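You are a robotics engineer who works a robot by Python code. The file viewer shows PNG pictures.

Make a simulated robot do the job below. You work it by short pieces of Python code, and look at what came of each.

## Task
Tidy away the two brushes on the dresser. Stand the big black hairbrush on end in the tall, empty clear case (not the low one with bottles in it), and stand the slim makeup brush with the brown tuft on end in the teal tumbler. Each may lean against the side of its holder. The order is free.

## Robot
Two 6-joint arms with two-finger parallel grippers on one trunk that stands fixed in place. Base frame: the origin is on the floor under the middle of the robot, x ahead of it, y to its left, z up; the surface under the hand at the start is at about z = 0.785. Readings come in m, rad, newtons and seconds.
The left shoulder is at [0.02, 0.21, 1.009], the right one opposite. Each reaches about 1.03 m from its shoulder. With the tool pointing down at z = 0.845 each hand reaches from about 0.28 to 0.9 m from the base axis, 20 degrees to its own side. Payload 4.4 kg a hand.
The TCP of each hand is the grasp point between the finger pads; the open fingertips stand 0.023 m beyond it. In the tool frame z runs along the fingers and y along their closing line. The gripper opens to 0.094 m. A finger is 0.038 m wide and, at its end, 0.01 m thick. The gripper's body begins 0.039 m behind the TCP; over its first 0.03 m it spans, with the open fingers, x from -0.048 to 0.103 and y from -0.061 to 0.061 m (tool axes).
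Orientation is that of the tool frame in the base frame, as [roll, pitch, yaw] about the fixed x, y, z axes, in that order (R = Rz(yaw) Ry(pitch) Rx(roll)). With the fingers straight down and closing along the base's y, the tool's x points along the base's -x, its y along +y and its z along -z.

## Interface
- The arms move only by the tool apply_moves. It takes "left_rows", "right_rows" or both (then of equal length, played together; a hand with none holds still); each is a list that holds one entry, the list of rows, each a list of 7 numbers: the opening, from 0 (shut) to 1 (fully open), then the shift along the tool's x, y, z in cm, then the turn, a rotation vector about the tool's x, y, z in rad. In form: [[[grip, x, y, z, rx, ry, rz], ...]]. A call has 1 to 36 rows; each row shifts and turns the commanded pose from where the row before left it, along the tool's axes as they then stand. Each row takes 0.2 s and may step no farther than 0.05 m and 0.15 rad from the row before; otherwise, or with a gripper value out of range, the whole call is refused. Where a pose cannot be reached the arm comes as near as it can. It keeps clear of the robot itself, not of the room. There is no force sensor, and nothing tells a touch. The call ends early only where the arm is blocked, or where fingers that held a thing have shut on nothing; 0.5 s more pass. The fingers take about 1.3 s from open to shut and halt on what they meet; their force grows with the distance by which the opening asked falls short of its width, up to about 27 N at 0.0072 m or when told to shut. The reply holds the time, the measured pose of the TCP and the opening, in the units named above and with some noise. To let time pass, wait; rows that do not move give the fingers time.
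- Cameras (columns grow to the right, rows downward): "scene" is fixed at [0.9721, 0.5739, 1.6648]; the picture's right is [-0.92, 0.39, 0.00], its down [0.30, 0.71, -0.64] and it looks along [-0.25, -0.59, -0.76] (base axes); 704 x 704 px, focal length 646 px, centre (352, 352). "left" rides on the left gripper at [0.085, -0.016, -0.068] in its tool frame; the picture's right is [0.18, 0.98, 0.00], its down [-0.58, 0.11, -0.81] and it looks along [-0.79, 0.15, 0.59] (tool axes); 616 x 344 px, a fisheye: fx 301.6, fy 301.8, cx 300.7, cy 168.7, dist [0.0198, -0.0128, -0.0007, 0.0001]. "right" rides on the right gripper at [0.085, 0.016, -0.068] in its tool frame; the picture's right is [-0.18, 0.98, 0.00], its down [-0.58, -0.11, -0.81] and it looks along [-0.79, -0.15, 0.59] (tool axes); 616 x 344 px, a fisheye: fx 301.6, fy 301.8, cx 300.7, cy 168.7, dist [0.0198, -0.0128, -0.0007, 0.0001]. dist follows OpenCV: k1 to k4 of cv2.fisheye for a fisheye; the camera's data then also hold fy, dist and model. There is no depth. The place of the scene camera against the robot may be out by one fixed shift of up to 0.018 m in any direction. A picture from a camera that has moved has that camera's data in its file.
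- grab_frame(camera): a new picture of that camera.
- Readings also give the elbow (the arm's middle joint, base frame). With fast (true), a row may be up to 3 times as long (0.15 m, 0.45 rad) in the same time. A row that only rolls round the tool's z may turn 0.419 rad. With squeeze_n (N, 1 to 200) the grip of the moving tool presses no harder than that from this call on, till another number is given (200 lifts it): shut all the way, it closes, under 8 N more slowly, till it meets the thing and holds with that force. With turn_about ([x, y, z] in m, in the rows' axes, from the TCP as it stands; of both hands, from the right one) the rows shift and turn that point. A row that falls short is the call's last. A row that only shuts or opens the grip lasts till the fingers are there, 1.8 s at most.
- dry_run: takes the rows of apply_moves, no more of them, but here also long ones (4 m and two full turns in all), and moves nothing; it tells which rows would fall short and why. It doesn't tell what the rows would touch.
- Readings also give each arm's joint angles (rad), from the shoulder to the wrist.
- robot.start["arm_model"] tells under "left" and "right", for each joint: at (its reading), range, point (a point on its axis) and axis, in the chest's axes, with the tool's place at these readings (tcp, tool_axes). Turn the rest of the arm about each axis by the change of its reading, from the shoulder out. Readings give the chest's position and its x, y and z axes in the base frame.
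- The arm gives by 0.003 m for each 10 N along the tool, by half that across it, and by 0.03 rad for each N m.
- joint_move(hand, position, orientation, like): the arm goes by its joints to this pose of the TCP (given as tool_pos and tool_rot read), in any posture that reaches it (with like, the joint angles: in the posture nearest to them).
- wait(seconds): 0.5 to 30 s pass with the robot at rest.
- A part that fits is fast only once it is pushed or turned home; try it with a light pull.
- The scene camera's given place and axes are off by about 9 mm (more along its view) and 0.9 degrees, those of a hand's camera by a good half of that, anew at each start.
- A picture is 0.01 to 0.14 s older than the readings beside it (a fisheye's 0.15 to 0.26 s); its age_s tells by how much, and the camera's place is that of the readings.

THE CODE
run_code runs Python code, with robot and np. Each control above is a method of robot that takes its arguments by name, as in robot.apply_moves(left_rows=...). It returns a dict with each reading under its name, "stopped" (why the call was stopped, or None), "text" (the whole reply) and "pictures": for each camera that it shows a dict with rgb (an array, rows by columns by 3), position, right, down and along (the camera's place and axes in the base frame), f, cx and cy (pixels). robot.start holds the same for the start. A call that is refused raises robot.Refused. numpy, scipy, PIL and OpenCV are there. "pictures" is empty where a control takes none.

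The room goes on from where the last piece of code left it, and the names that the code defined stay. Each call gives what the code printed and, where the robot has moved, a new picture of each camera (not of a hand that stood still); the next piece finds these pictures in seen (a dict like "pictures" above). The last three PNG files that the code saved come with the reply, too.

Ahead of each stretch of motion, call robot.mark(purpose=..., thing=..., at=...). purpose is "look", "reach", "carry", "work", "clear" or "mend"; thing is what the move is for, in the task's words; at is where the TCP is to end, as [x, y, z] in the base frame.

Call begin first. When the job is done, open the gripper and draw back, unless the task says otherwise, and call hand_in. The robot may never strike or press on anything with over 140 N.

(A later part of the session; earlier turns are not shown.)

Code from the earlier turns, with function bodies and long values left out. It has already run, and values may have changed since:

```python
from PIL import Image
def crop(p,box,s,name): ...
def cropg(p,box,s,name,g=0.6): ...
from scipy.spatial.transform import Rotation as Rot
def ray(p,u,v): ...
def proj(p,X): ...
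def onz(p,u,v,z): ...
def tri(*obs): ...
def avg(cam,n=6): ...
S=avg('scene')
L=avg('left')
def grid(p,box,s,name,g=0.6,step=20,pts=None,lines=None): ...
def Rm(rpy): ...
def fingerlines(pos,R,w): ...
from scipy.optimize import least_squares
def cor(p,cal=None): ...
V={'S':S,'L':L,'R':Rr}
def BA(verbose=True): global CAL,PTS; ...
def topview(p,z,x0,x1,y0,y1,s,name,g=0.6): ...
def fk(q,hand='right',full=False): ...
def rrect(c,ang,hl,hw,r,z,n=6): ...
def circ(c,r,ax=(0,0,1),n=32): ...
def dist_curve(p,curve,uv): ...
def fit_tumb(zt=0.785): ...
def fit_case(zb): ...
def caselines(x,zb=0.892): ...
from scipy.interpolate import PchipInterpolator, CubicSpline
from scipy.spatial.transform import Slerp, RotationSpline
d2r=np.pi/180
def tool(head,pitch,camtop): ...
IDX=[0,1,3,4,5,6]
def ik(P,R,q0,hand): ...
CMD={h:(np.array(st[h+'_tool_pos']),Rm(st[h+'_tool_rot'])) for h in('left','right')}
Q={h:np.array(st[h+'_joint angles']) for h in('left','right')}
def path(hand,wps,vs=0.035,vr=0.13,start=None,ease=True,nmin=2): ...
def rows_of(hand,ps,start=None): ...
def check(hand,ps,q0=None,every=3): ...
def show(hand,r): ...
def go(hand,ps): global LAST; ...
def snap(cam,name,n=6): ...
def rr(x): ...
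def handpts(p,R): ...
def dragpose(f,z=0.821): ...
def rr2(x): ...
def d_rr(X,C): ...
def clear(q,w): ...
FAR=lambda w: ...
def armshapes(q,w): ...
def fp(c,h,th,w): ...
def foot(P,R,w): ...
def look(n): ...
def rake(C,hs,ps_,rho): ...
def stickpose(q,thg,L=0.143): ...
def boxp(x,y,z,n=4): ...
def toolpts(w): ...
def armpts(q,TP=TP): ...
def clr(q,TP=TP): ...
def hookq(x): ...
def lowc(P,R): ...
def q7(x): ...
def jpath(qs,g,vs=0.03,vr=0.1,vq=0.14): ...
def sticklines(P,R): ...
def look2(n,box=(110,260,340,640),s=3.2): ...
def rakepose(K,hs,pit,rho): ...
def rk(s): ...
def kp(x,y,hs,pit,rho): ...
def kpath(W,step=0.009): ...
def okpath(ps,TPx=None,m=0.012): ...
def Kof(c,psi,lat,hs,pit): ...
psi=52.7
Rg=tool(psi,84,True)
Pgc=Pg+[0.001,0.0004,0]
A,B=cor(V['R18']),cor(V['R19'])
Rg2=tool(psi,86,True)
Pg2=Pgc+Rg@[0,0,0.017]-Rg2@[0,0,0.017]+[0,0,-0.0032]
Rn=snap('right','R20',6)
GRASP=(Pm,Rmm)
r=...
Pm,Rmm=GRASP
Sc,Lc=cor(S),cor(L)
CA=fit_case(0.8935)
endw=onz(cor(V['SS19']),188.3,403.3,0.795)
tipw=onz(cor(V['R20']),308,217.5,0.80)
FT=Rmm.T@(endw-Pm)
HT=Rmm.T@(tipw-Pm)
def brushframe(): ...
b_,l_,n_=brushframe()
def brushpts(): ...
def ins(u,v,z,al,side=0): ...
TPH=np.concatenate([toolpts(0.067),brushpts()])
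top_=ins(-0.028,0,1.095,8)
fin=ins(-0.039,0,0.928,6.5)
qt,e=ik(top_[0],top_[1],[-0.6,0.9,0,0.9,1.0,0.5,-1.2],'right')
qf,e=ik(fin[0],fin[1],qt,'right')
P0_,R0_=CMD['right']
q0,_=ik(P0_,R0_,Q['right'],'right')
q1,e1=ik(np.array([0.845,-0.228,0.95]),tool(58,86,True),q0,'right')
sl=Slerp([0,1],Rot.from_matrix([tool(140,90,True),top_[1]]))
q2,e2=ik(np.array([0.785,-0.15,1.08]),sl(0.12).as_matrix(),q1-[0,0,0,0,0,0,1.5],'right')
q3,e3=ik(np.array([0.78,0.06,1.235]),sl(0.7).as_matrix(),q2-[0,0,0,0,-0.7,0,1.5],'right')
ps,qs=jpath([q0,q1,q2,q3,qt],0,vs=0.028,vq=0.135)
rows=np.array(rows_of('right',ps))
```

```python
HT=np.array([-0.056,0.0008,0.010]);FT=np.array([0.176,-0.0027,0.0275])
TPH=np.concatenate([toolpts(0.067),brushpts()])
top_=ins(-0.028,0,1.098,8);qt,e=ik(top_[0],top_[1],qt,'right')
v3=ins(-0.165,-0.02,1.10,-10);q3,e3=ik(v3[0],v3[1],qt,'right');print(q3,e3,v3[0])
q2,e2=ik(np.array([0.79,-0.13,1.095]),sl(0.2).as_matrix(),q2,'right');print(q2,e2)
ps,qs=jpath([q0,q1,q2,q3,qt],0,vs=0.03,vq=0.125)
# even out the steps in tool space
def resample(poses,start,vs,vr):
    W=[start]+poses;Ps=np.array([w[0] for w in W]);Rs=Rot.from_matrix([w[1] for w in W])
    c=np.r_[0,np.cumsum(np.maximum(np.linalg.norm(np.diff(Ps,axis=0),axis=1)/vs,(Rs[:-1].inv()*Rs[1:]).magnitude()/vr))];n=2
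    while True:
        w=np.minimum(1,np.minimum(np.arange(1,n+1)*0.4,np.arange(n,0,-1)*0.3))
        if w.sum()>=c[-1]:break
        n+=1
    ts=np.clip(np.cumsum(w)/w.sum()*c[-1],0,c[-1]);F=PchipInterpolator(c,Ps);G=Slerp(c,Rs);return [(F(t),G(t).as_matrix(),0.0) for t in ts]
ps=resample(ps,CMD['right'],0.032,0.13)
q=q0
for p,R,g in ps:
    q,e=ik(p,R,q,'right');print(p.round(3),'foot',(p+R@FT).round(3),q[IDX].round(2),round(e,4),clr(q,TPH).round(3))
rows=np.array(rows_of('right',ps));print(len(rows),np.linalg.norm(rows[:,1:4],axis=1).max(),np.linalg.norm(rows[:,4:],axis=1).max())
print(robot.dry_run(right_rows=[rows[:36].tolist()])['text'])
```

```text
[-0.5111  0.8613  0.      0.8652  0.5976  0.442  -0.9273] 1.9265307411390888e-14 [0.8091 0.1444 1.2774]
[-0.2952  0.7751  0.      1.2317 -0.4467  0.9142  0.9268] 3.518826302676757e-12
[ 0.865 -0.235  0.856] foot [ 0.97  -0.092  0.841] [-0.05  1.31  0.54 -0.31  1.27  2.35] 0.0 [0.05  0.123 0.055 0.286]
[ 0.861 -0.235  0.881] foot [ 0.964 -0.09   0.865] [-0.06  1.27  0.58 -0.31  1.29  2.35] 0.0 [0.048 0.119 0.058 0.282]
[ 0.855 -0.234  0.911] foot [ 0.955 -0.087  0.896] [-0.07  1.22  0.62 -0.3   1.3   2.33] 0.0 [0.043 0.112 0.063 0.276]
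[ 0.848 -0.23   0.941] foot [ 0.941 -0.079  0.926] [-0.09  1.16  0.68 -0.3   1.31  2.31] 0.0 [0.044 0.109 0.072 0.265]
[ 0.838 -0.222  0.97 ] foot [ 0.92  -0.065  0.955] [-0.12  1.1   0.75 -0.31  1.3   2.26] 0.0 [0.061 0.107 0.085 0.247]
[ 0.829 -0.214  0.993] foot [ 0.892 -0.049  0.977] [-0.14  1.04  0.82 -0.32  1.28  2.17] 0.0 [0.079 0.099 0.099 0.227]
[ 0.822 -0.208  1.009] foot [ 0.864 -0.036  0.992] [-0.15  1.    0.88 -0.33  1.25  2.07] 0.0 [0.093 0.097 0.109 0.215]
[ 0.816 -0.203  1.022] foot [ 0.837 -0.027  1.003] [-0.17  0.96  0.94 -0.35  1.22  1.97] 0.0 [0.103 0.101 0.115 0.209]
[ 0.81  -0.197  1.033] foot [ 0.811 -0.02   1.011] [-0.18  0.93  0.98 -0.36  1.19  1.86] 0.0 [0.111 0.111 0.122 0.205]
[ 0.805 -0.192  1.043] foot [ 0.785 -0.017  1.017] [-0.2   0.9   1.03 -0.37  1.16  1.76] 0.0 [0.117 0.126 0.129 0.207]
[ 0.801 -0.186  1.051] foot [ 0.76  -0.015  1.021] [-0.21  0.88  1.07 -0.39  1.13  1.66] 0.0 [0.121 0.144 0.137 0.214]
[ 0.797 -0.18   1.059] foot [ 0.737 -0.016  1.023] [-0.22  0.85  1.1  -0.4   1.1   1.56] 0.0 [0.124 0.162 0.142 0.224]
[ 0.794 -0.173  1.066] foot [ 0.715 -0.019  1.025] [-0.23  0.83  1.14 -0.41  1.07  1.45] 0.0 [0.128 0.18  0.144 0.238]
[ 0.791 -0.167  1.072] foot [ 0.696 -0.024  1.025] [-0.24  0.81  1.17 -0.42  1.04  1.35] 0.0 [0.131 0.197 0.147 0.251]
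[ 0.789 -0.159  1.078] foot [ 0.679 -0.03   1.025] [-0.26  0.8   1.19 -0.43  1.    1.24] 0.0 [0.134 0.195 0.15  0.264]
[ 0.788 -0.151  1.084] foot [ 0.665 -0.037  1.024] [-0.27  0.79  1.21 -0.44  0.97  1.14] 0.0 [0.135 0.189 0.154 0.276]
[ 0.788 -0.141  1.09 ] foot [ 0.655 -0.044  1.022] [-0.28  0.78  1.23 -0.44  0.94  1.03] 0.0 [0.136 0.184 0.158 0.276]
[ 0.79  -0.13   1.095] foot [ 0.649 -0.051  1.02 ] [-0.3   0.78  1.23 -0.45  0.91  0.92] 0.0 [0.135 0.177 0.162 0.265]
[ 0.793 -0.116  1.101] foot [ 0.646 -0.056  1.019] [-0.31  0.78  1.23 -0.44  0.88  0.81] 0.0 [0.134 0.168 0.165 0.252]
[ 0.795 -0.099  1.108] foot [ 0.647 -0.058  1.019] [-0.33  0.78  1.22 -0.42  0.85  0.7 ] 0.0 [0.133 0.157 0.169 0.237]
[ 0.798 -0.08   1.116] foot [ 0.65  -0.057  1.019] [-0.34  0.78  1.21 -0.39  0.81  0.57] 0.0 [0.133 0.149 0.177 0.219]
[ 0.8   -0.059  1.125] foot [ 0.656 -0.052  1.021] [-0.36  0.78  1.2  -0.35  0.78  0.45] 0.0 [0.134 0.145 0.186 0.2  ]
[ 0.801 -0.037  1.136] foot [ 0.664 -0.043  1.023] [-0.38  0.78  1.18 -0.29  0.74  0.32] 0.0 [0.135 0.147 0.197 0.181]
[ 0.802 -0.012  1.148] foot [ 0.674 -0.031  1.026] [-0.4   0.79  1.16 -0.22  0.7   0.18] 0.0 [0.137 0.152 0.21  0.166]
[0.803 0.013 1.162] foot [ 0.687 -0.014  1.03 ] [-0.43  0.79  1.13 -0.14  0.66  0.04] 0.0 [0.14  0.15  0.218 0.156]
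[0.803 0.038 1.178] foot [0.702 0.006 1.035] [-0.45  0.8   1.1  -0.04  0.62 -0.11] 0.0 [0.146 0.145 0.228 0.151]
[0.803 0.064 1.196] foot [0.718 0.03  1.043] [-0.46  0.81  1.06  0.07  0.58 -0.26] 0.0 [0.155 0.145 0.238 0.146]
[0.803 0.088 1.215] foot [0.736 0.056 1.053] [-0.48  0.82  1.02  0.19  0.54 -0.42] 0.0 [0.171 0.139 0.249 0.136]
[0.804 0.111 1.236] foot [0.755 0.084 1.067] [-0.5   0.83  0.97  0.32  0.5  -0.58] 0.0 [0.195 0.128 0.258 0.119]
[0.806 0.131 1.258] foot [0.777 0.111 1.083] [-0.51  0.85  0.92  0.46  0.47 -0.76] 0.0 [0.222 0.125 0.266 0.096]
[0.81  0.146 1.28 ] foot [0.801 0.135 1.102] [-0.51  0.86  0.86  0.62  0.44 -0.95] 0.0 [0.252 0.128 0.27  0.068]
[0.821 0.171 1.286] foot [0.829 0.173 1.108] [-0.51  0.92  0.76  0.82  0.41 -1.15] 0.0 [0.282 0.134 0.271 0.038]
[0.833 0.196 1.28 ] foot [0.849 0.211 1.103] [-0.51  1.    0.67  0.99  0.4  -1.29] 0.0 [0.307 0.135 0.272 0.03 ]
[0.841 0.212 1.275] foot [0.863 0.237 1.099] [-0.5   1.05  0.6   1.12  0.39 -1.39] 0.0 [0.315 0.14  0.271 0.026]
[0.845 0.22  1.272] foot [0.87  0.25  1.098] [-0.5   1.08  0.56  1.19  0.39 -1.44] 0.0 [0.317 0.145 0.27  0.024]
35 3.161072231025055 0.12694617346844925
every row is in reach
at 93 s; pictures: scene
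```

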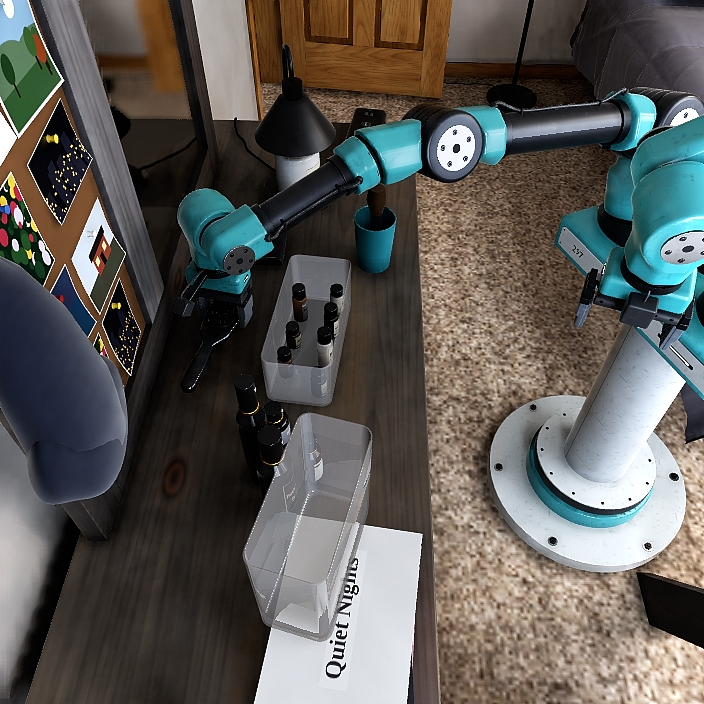

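```python
robot.mark(purpose='carry',thing='hairbrush',at=fin[0].tolist())
r=go('right',ps)
if not r['stopped']:
    r=robot.wait(seconds=0.5);show('right',r)
def look3(n):
    Rn=snap('right','R%d'%n,6);Sn=snap('scene','SS%d'%n,6);Ln=snap('left','LL%d'%n,6);P,R=np.array(r['right_tool_pos']),Rm(r['right_tool_rot'])
    cl=caselines(CA,0.8935)
    grid(cor(Rn),(0,0,616,260),2,'a.png',g=0.5,lines=cl[:1])
    grid(cor(Sn),(220,230,460,660),2.8,'b.png',g=0.6,lines=cl,pts=[P+R@FT,P+R@HT])
    grid(cor(Ln),(0,180,160,344),5,'c.png',g=0.7,lines=cl,pts=[P+R@FT])
    return P,R
P22,R22=look3(22)
```

```text
right t 100.9 stopped None pos [0.8434 0.2195 1.2733] err mm [-1.9 -0.5  1.4] rot [0.001 0.    0.003] w 0.0671
right t 101.4 stopped None pos [0.8413 0.2202 1.2734] err mm [-4.   0.2  1.5] rot [0.001 0.001 0.002] w 0.0671
at 101 s; pictures: scene, right, a.png, b.png, c.png
```

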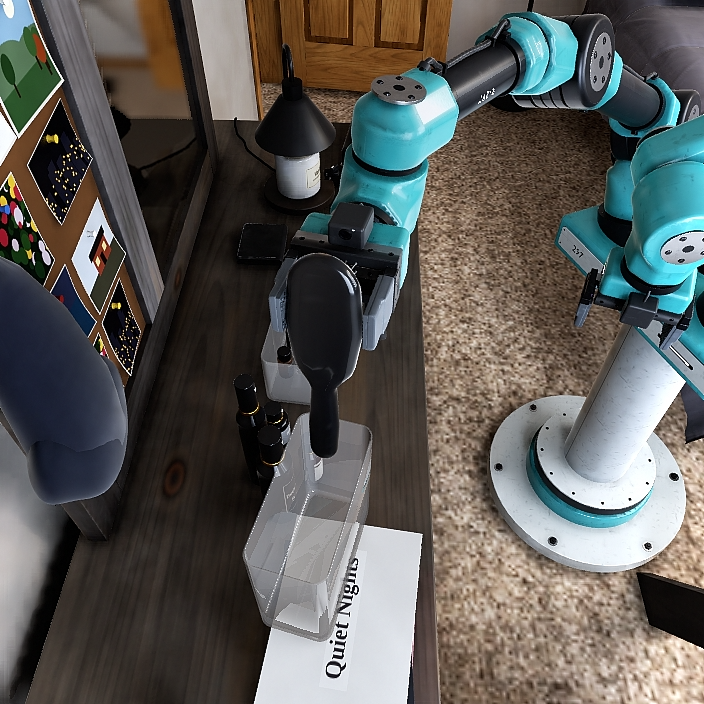

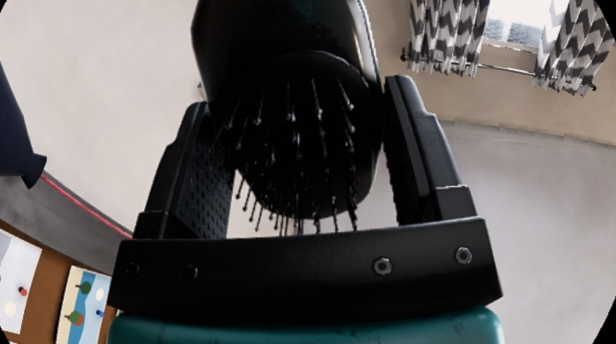

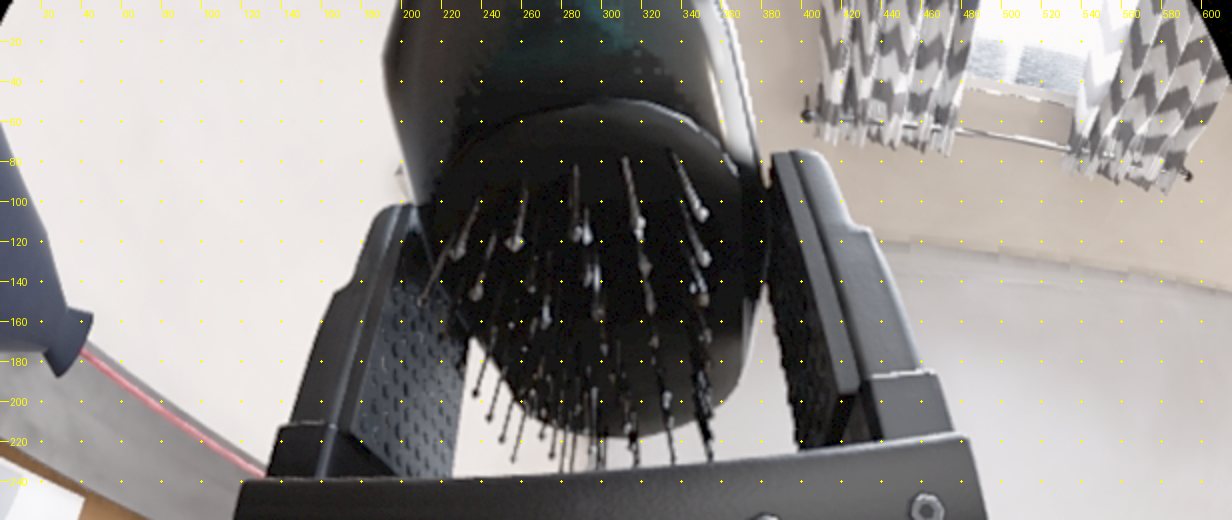

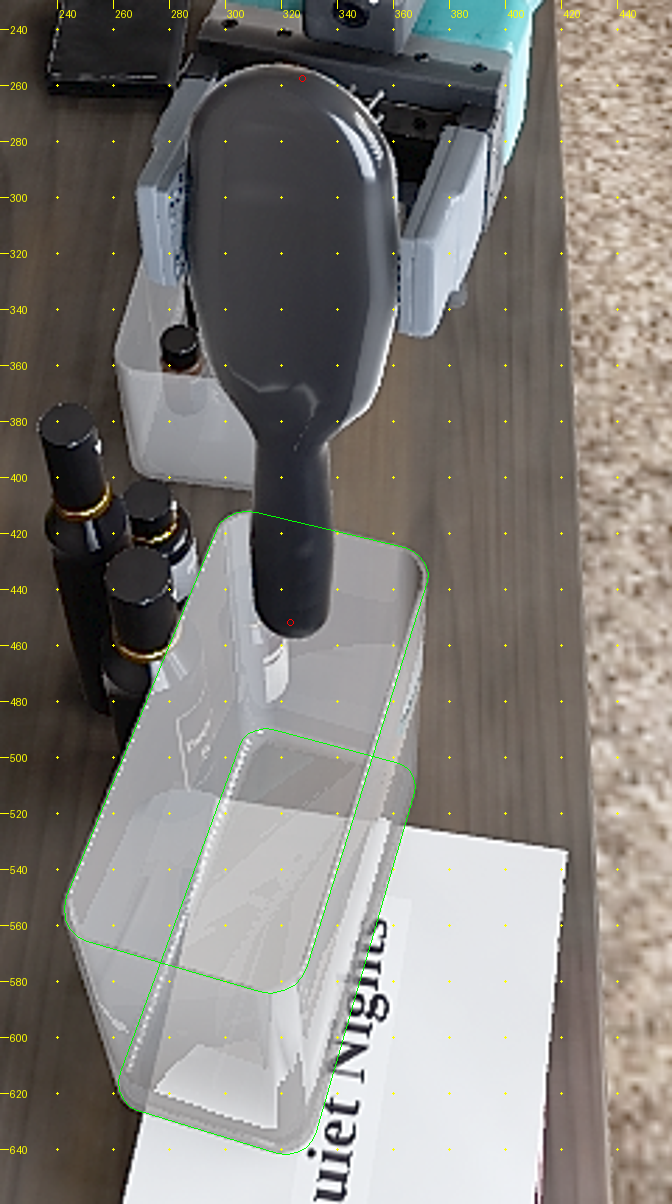

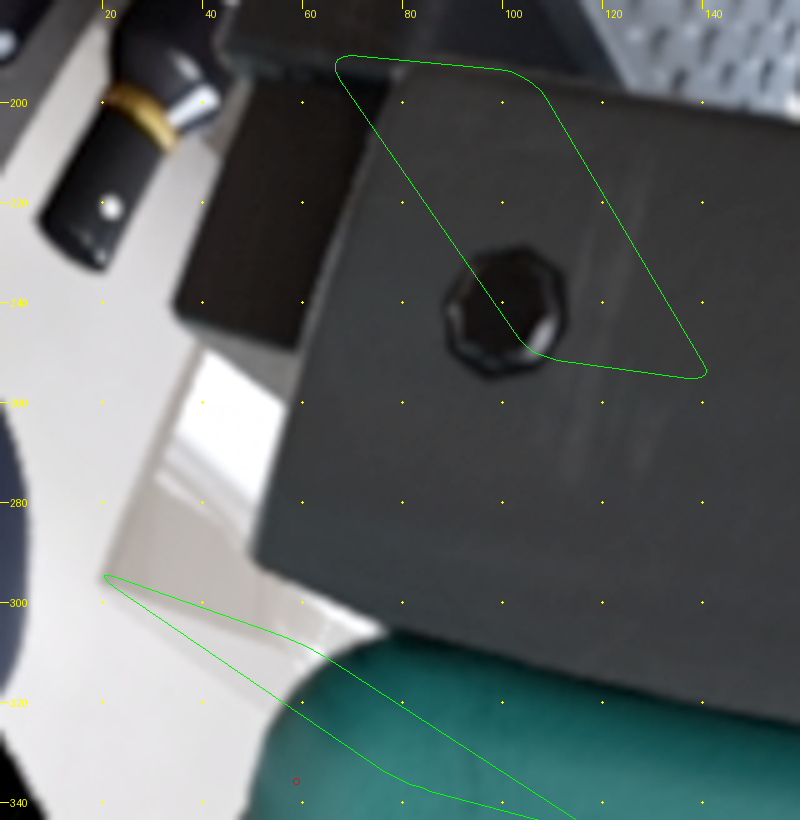

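```python
U=np.array([np.cos(CA[2]),np.sin(CA[2]),0]);Vv=np.array([-U[1],U[0],0])
def incase(X): return np.array([(X-np.r_[CA[:2],0])@U,(X-np.r_[CA[:2],0])@Vv,X[2]]).round(4)
mid=ins(-0.029,0,0.975,7)
mid=(mid[0]+[0.0015,0,-0.001],mid[1],0)
ps=path('right',[mid],vs=0.02);check('right',ps)
r=go('right',ps);r=robot.wait(seconds=0.5);show('right',r)
P,R=np.array(r['right_tool_pos']),Rm(r['right_tool_rot']);b_,l_,n_=brushframe()
print('foot',incase(P+R@FT),'wide',incase(P+R@(FT+0.169*b_)),'bristle',incase(P+R@(FT+0.139*b_+0.028*n_)),'tcp',incase(P))
Sn=snap('scene','SS23',6);Rn=snap('right','R23',6);cl=caselines(CA,0.8935)
ol=[[P+R@(FT+s_*b_+a*w_*l_) for s_,w_ in [(0,.008),(.01,.013),(.07,.012),(.098,.011),(.125,.029),(.169,.0335),(.211,.028),(.233,.012)]] for a in(1,-1)]
grid(cor(Sn),(240,310,420,560),5,'b.png',g=0.6,lines=cl[:1]+ol)
grid(cor(Rn),(0,0,616,260),2,'a.png',g=0.5,lines=cl[:1])
```

```text
0 [0.845 0.22  1.263] wr [0.734 0.083 1.251] [-0.49  1.08  0.58  1.23  0.39 -1.5 ] err 0.0000 dq 0.03
3 [0.847 0.221 1.206] wr [0.735 0.084 1.197] [-0.45  1.09  0.68  1.49  0.41 -1.79] err 0.0000 dq 0.09
6 [0.848 0.221 1.155] wr [0.736 0.085 1.147] [-0.42  1.13  0.74  1.68  0.44 -2.  ] err 0.0000 dq 0.05
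7 [0.848 0.222 1.149] wr [0.736 0.085 1.14 ] [-0.41  1.13  0.75  1.7   0.45 -2.03] err 0.0000 dq 0.02
right t 103.4 stopped None pos [0.8467 0.221  1.1492] err mm [-1.4 -0.5  0.7] rot [-0.001 -0.003  0.   ] w 0.0671
right t 103.9 stopped None pos [0.8467 0.221  1.1489] err mm [-1.4 -0.5  0.4] rot [-0.002 -0.003  0.   ] w 0.0671
foot [-0.0292 -0.001   0.9744] wide [-0.0499 -0.0005  1.1421] bristle [-0.074  -0.0006  1.1089] tcp [-0.065  -0.0004  1.1489]
at 104 s; pictures: scene, right, b.png, a.png
```

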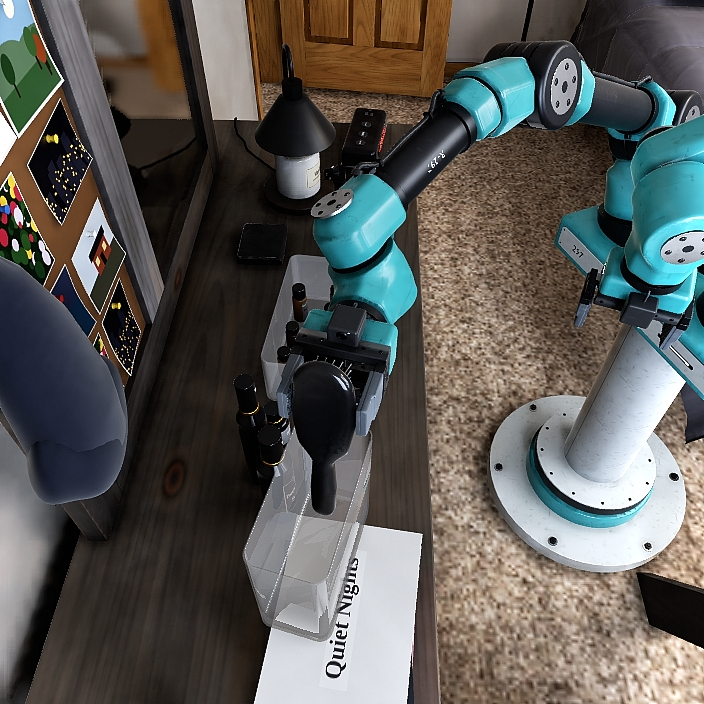

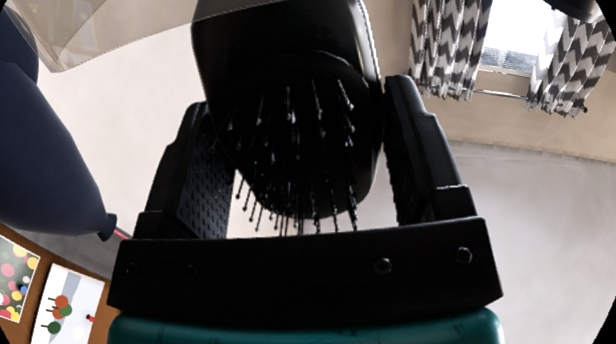

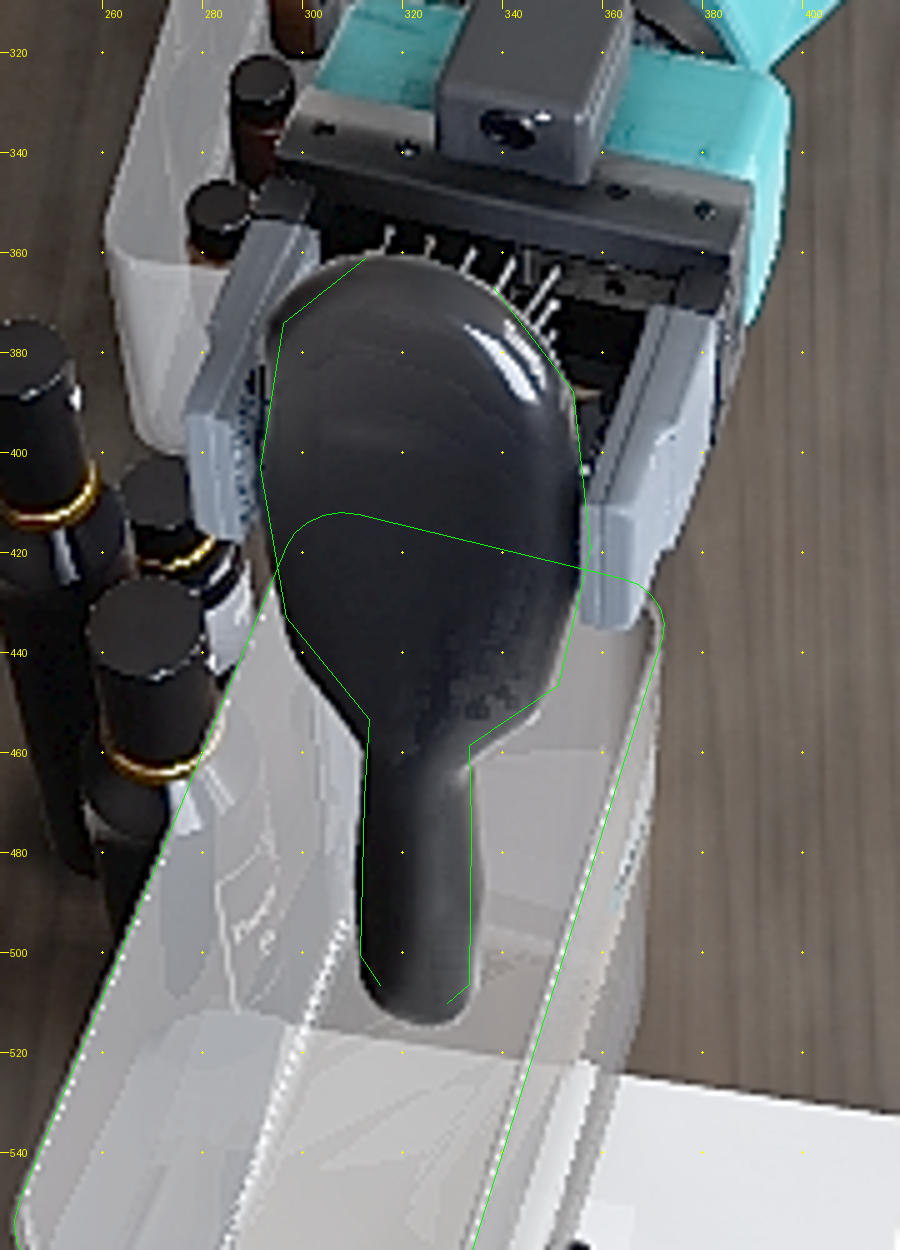

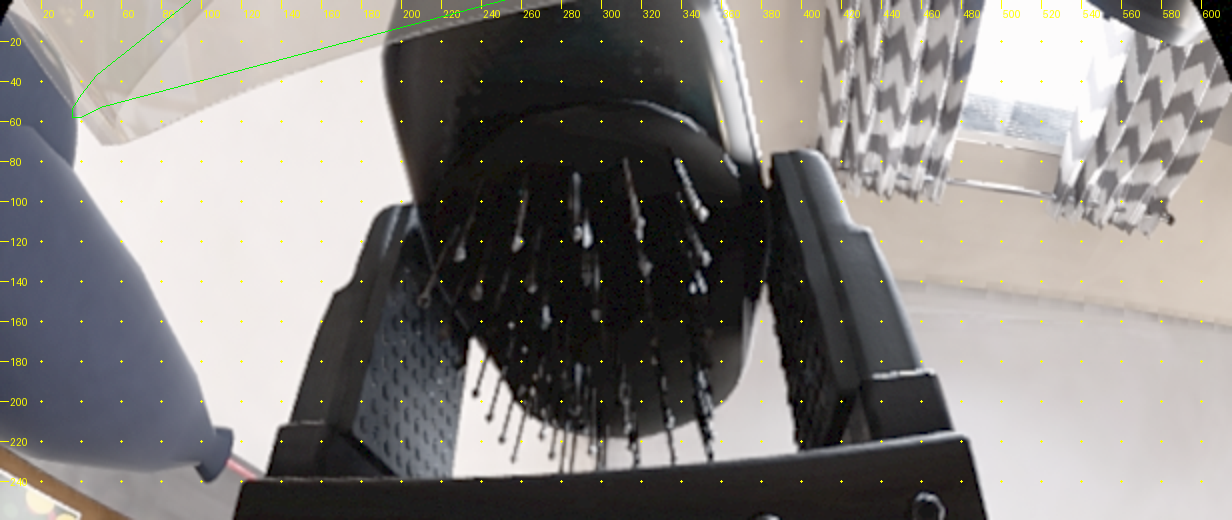

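```python
topS=[(296,420),(306,412),(335,418),(362,425),(371.5,436),(362,472),(345,526),(328,578),(316,584),(280,574),(250,565),(242.5,554),(256,518),(274,477)]
topR=[(51,71.5),(62,70),(100,54),(150,35),(200,20),(260,3)];topLL=[(19.5,295.5),(35,302.5),(55,308.5)]
Rc_,Lc_=cor(V['R23']),cor(V['LL22'])
def rr3(x):
    c=rrect(x[:2],*x[2:7],n=10)
    return [dist_curve(Sc,c,uv)/0.7 for uv in topS]+[dist_curve(Rc_,[X for a,b in zip(c[:-1],c[1:]) for X in np.linspace(a,b,6)],uv)/5 for uv in topR]+[dist_curve(Lc_,c,uv)/1.5 for uv in topLL]
s=least_squares(rr3,CA[:7]+[0,0.001,0,0,0,0,0.002],x_scale=0.01);print(CA,s.x,s.fun.round(1))
grid(Rc_,(0,0,616,260),2,'a.png',g=0.5,lines=[[X for a,b in zip(rrect(s.x[:2],*s.x[2:7])[:-1],rrect(s.x[:2],*s.x[2:7])[1:]) for X in np.linspace(a,b,8)]])
# bristle tips in the tool frame: hand camera and scene
for uR,uS in [((244,210),None)]: pass
X,e=tri((cor(V['R18']),340,34),(cor(V['R19']),347.5,100));print('rear bristle tip',X,e,GRASP[1].T@(X-GRASP[0]))
print('model',FT+0.139*b_+0.028*n_)
```

```text
[0.8876 0.2716 0.8843 0.0892 0.0423 0.0124 1.0727 0.0001] [ 0.8883  0.2744  0.8876  0.088   0.0418 -0.0416  1.0782] [0.3 0.6 0.7 0.  0.9 1.2 0.6 0.8 0.1 0.3 0.2 0.3 1.  1.  0.8 0.1 0.4 0.5
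 0.1 0.2 0.6 0.1 0.7]
rear bristle tip [ 0.8951 -0.2317  0.8049] [0.0003, 0.0003] [0.0183 0.0179 0.0071]
model [ 0.0395 -0.0006 -0.0109]
at 104 s; pictures: a.png
```

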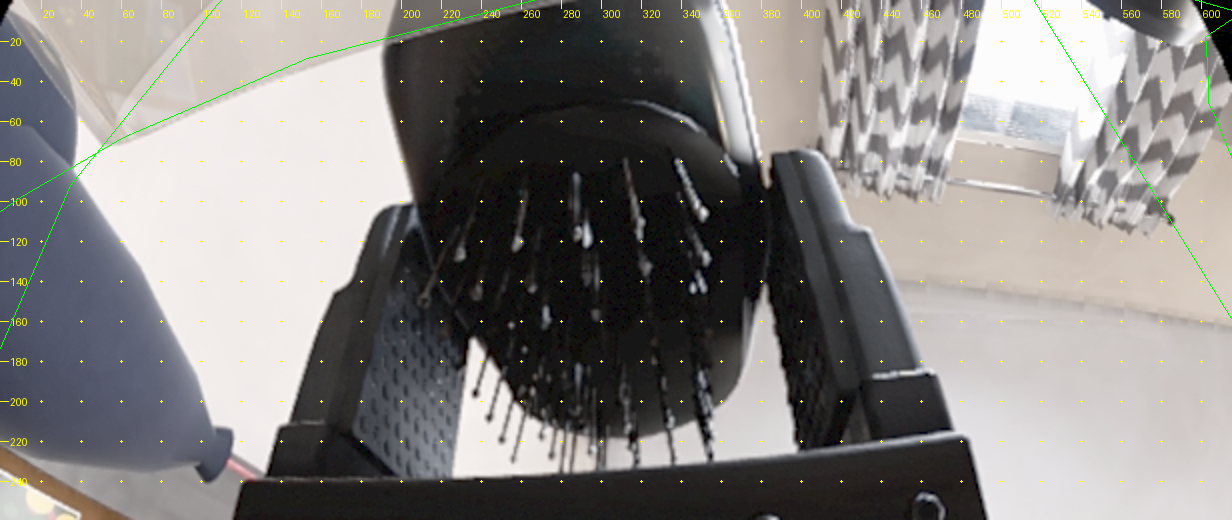

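```python
s=least_squares(lambda y:rr3(np.r_[y[:5],0.0124,y[5]]),np.r_[0.8883,0.2744,0.885,0.0885,0.042,1.078],x_scale=0.01);print(s.x,s.fun.round(1))
CA=np.r_[s.x[:5],0.0124,s.x[5],0]
U=np.array([np.cos(CA[2]),np.sin(CA[2]),0]);Vv=np.array([-U[1],U[0],0])
al=6.5;wall=-CA[3]+0.003
p,Rf,_=ins(0,0,0.93,al)
fz=min((p+Rf@np.array([0.019,0,z]))[2] for z in(0.023,-0.02));zf=0.93+CA[6]+0.004-fz
bu=incase(p+Rf@(FT+(CA[6]-zf)*b_+0.028*n_))[0];uf=wall+0.004-bu
fin=ins(uf,0,zf,al);print(uf,zf,fin[0],incase(fin[0]),'cam',incase(fin[0]+Rf@[0.103,0,-0.039]))
bias=np.array(r['right_tool_pos'])-CMD['right'][0]
finc=(fin[0]-0.7*bias,fin[1],0)
robot.mark(purpose='carry',thing='hairbrush',at=fin[0].tolist())
r=go('right',path('right',[finc],vs=0.011));r=robot.wait(seconds=0.5);show('right',r)
P,R=np.array(r['right_tool_pos']),Rm(r['right_tool_rot'])
print('foot',incase(P+R@FT),'wide',incase(P+R@(FT+0.169*b_)),'bristle',incase(P+R@(FT+0.139*b_+0.028*n_)),'tcp',incase(P))
Sn=snap('scene','SS24',6);Rn=snap('right','R24',6);cl=caselines(CA,0.8935)
grid(cor(Sn),(230,350,420,660),3.8,'b.png',g=0.6,lines=cl[:1])
grid(cor(Rn),(0,0,616,344),2,'a.png',g=0.5)
```

```text
[0.8878 0.2735 0.8872 0.0889 0.0422 1.0774] [0.1 0.8 1.  1.7 1.2 0.9 0.3 0.  0.2 0.1 0.3 0.2 0.5 1.4 1.5 0.5 0.6 0.8
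 1.1 0.9 2.2 0.5 1.2]
-0.03704262588407058 0.9263493280447053 [0.8428 0.2183 1.1012] [-0.0712  0.      1.1012] cam [-0.1063  0.0015  0.9968]
right t 105.3 stopped None pos [0.8423 0.2189 1.1009] err mm [-1.5  0.2 -0. ] rot [-0.003 -0.004  0.004] w 0.0671
right t 105.8 stopped None pos [0.8421 0.2193 1.1012] err mm [-1.7  0.6  0.3] rot [-0.003 -0.005  0.004] w 0.0671
foot [-0.0366  0.0004  0.9264] wide [-0.0558  0.0012  1.0943] bristle [-0.0802  0.0009  1.0613] tcp [-0.0709  0.0012  1.1012]
at 106 s; pictures: scene, right, b.png, a.png
```

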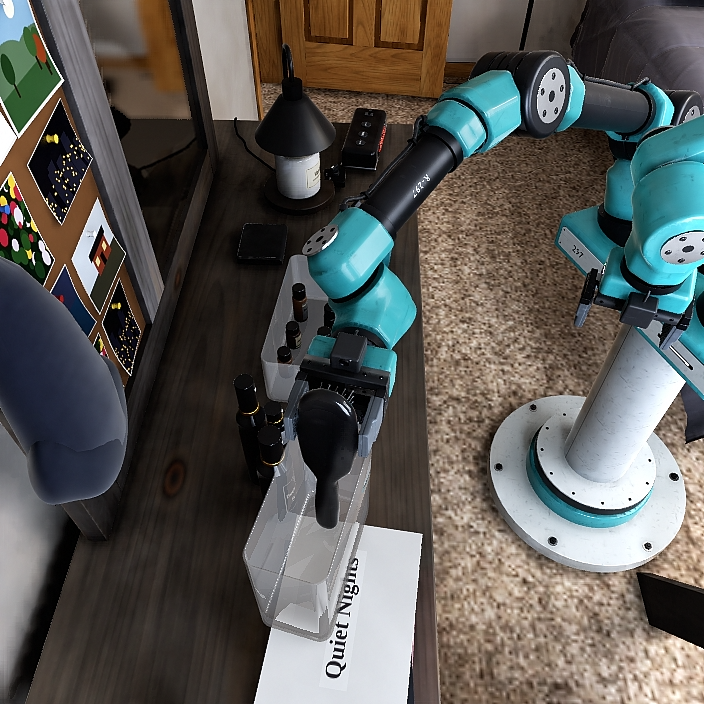

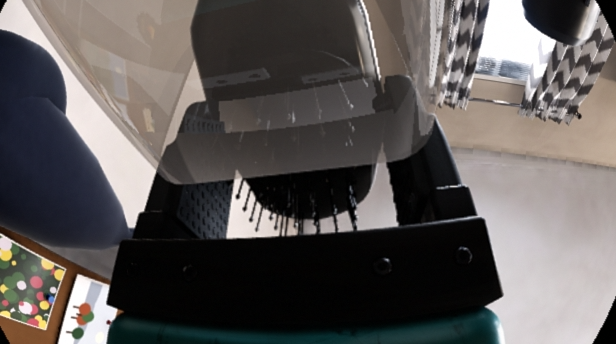

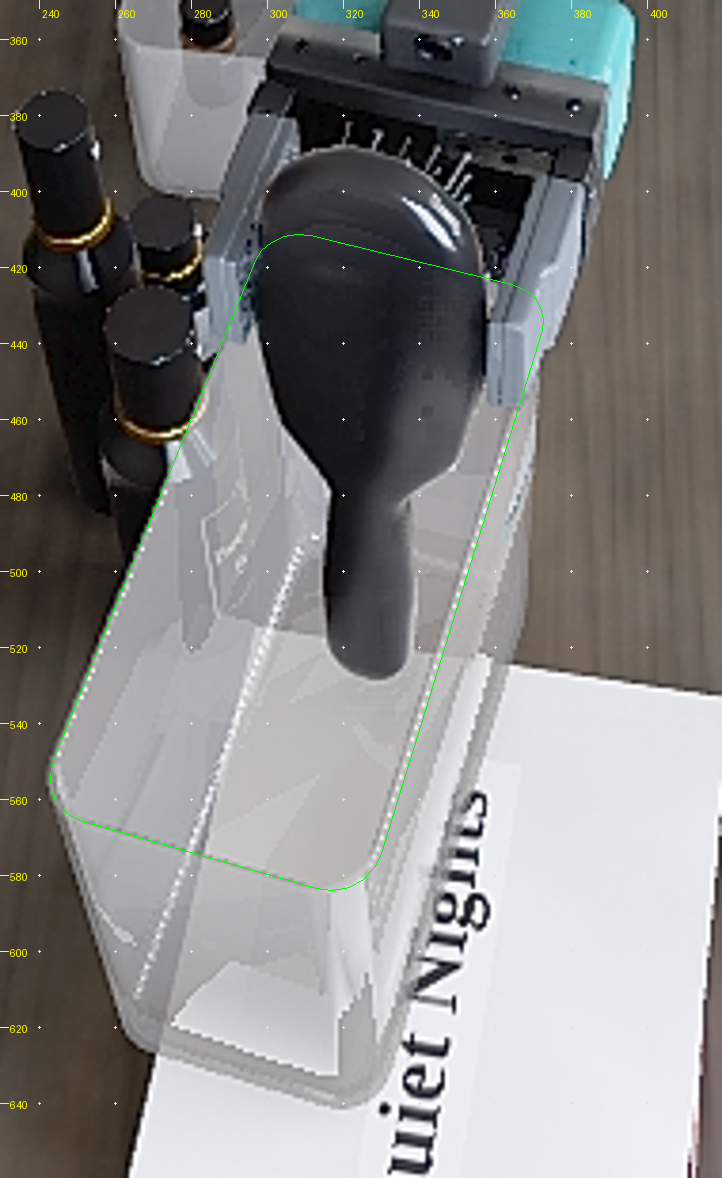

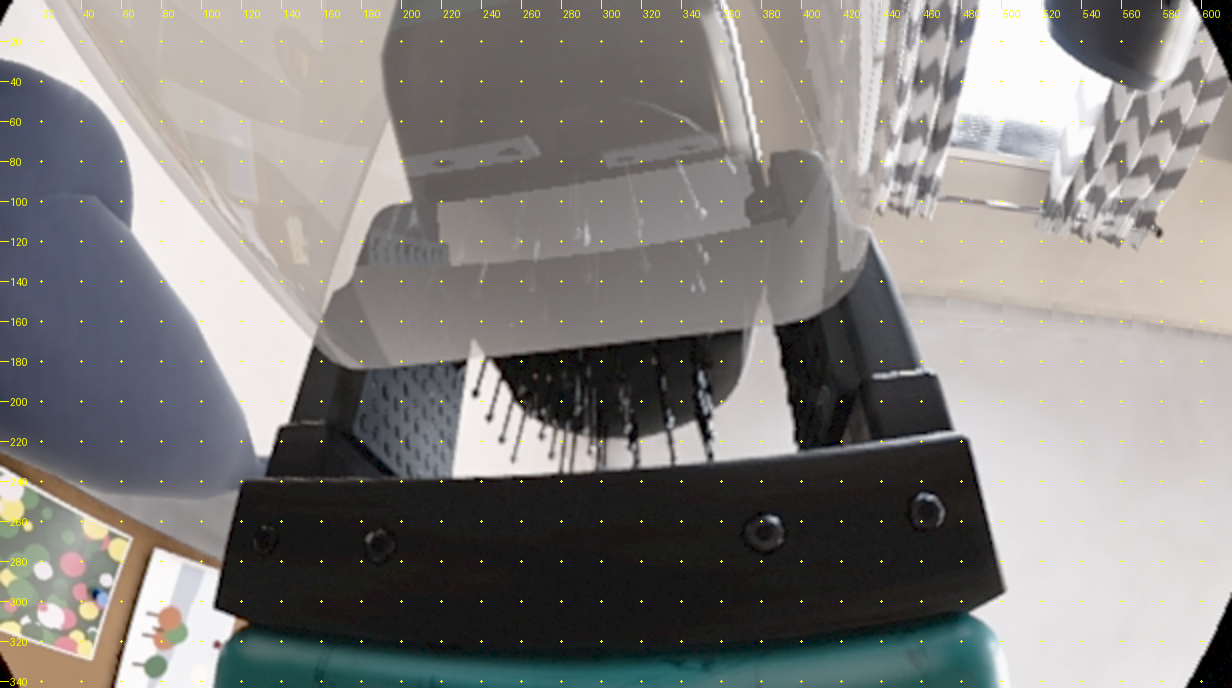

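```python
robot.mark(purpose='clear',thing='hairbrush',at=fin[0].tolist())
P0_,R0_=CMD['right']
r=go('right',[(P0_,R0_,0.85)]);r=robot.wait(seconds=1.0);show('right',r)
Sn=snap('scene','SS25',6);Rn=snap('right','R25',6)
grid(cor(Sn),(230,350,420,660),3.8,'b.png',g=0.6,lines=cl[:1])
```

```text
right t 106.4 stopped None pos [0.8421 0.2193 1.1014] err mm [-1.7  0.6  0.5] rot [-0.003 -0.005  0.002] w 0.0802
right t 107.5 stopped None pos [0.8421 0.2193 1.1013] err mm [-1.7  0.6  0.4] rot [-0.004 -0.004  0.003] w 0.0802
at 107 s; pictures: scene, right, b.png
```

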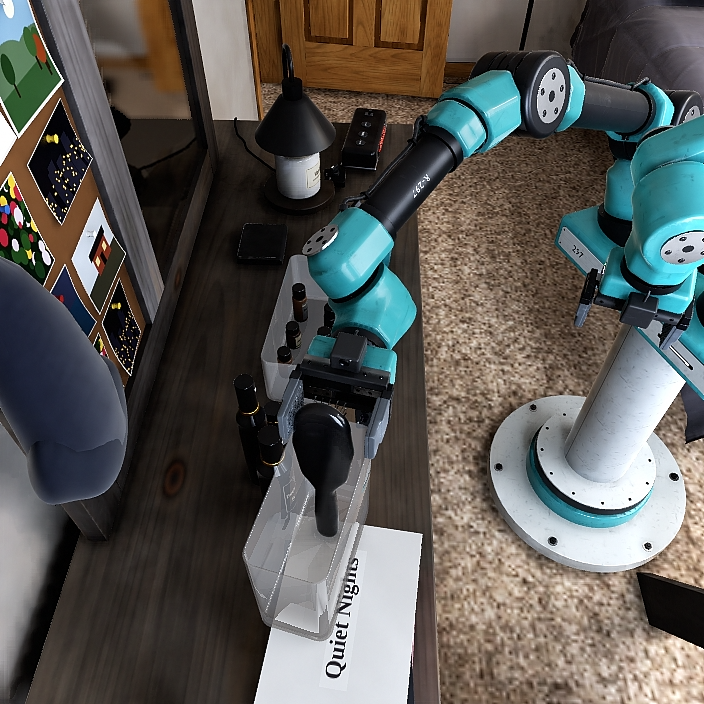

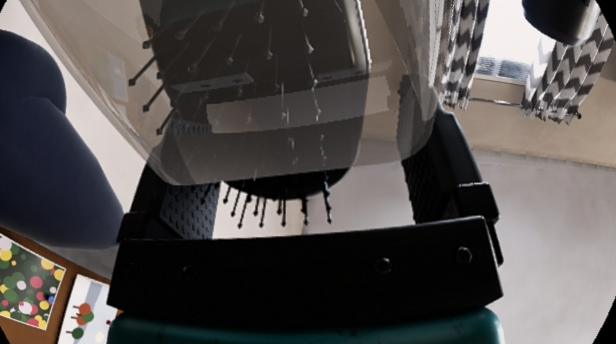

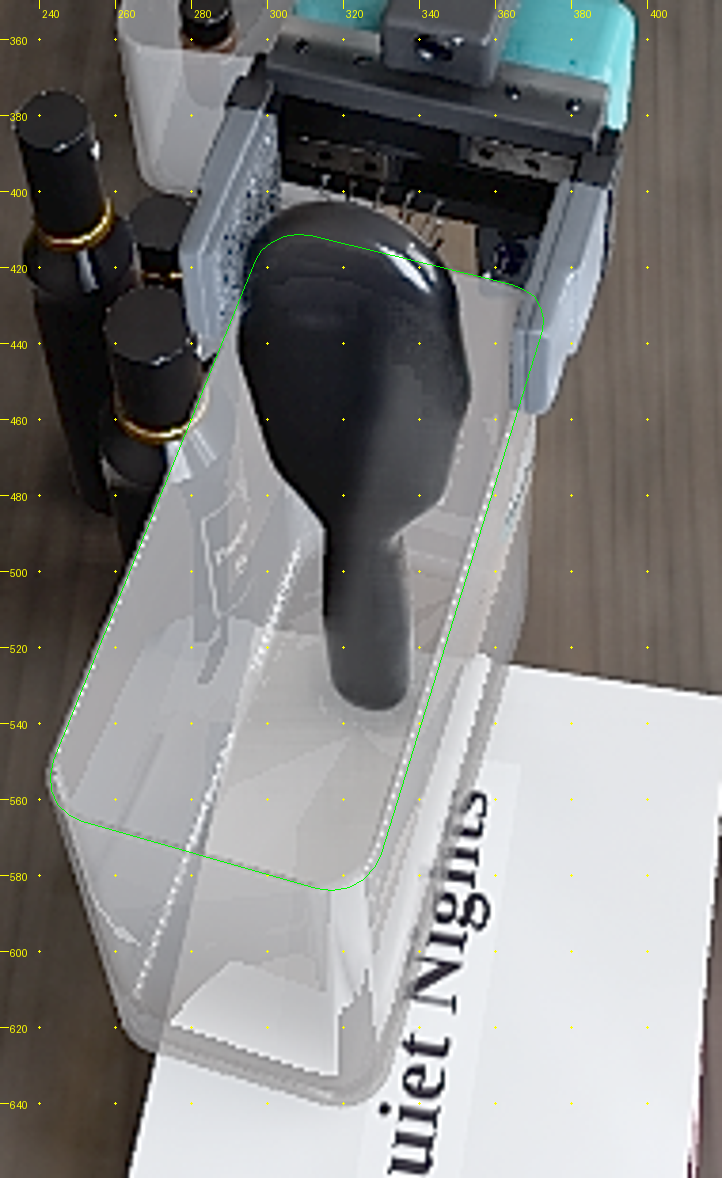

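```python
Pend=np.array([0.70,0.0,1.16])
ps=[(P0_+[0,0,0.002],R0_,1.0)]
ps+=path('right',[(P0_-0.06*U+[0,0,0.012],R0_,1.0),(Pend,tool(50,5,False),1.0)],start=ps[-1],vs=0.028)
if okpath(ps[4:],toolpts(0.094),0.0):
    t=robot.dry_run(right_rows=[rows_of('right',ps)])['text'];print(t)
    if 'every row is in reach' in t:
        robot.mark(purpose='clear',thing='hairbrush',at=Pend.tolist())
        r=go('right',ps);Sa=snap('scene','SS26',6);r=robot.wait(seconds=3);Sb=snap('scene','SS27',6)
        grid(cor(Sb),(220,160,440,660),2.4,'a.png',g=0.65)
        D=np.abs(Sb['rgb'].astype(int)-S['rgb'].astype(int)).max(2);Image.fromarray(np.clip(D*3,0,255).astype('u1')).resize((1056,1056)).save('b.png')
        print('change in 3 s',np.abs(Sb['rgb'][395:545,280:365].astype(int)-Sa['rgb'][395:545,280:365]).mean(), 'since release',np.abs(Sb['rgb'][480:545,305:345].astype(int)-V['SS25']['rgb'][480:545,305:345]).mean())
```

```text
[0.79  0.15  1.118] [-0.31  0.94  1.2   2.03  0.6  -2.46] 0.0 [0.153 0.102 0.277 0.051]
[0.776 0.129 1.123] [-0.29  0.89  1.28  2.03  0.62 -2.49] 0.0 [0.15  0.106 0.281 0.075]
[0.762 0.109 1.129] [-0.28  0.84  1.35  2.02  0.63 -2.5 ] 0.0 [0.152 0.113 0.285 0.101]
[0.749 0.088 1.134] [-0.26  0.79  1.41  2.    0.63 -2.49] 0.0 [0.156 0.125 0.288 0.126]
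[0.736 0.067 1.14 ] [-0.24  0.74  1.47  1.98  0.63 -2.48] 0.0 [0.162 0.139 0.29  0.151]
[0.724 0.045 1.146] [-0.23  0.69  1.52  1.94  0.62 -2.46] 0.0 [0.168 0.157 0.292 0.177]
[0.712 0.024 1.153] [-0.21  0.64  1.56  1.9   0.62 -2.43] 0.0 [0.175 0.176 0.293 0.201]
[0.704 0.008 1.158] [-0.19  0.6   1.59  1.86  0.62 -2.4 ] 0.0 [0.179 0.191 0.294 0.219]
[0.7  0.   1.16] [-0.19  0.59  1.6   1.84  0.62 -2.39] 0.0 [0.182 0.198 0.294 0.228]
every row is in reach
right t 110.5 stopped None pos [0.7026 0.001  1.16  ] err mm [ 2.6  1.  -0. ] rot [ 0.002 -0.006  0.   ] w 0.094
change in 3 s 0.3553986928104575 since release 1.286025641025641
at 113 s; pictures: scene, right, a.png, b.png
```

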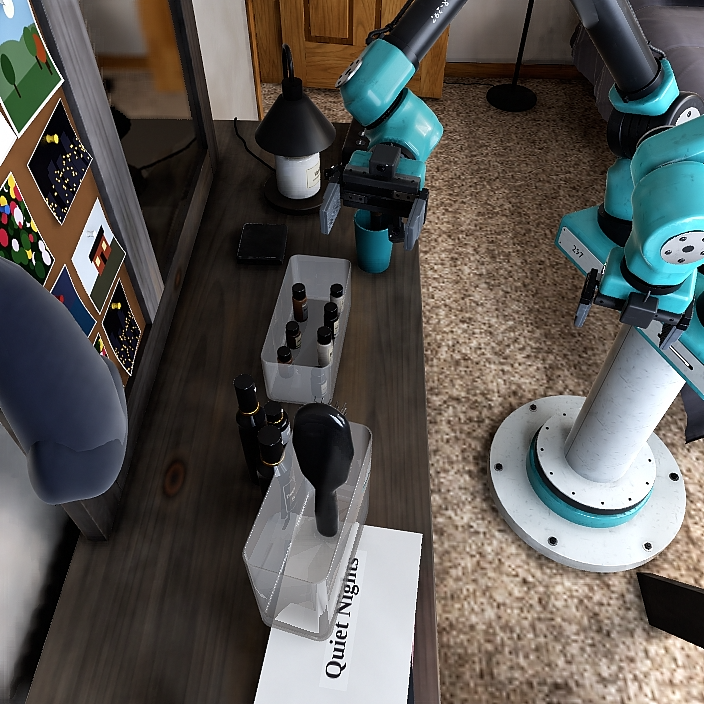

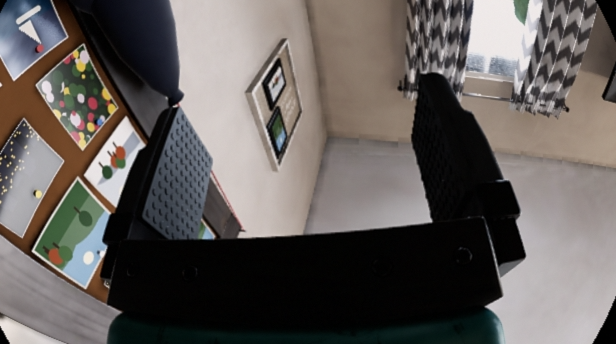

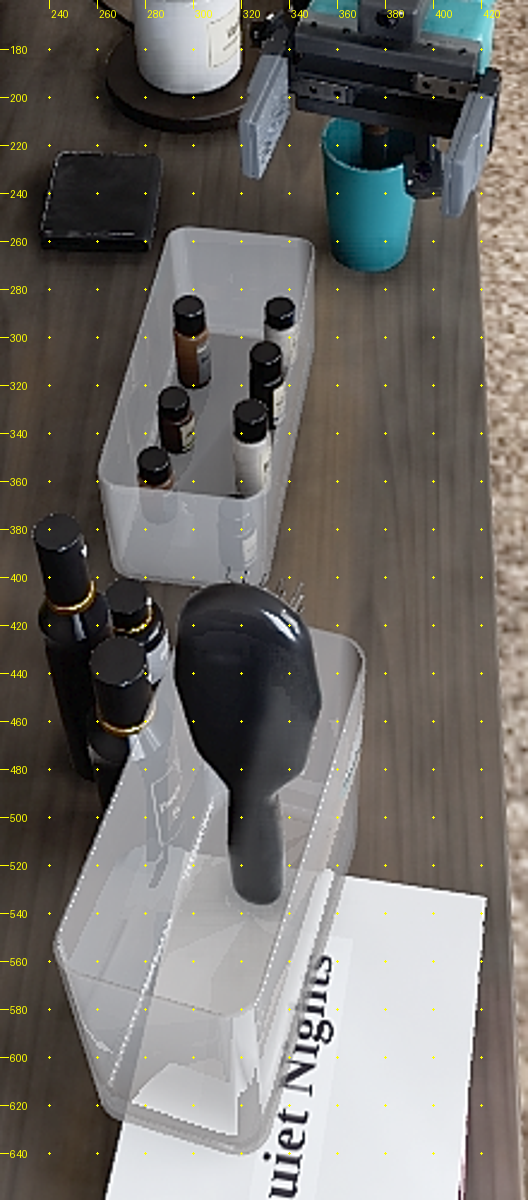

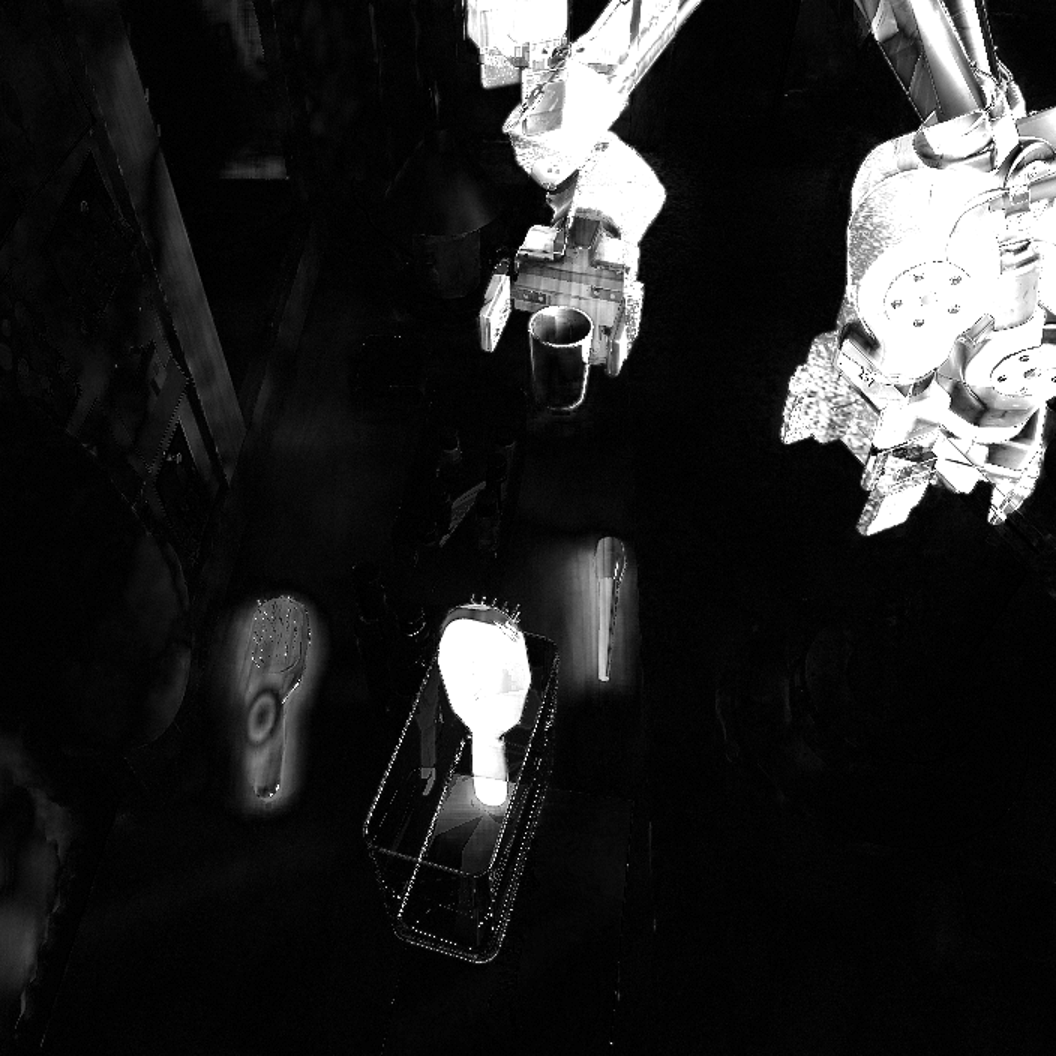

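Request:
hand_in()

```text
Handed in.
```

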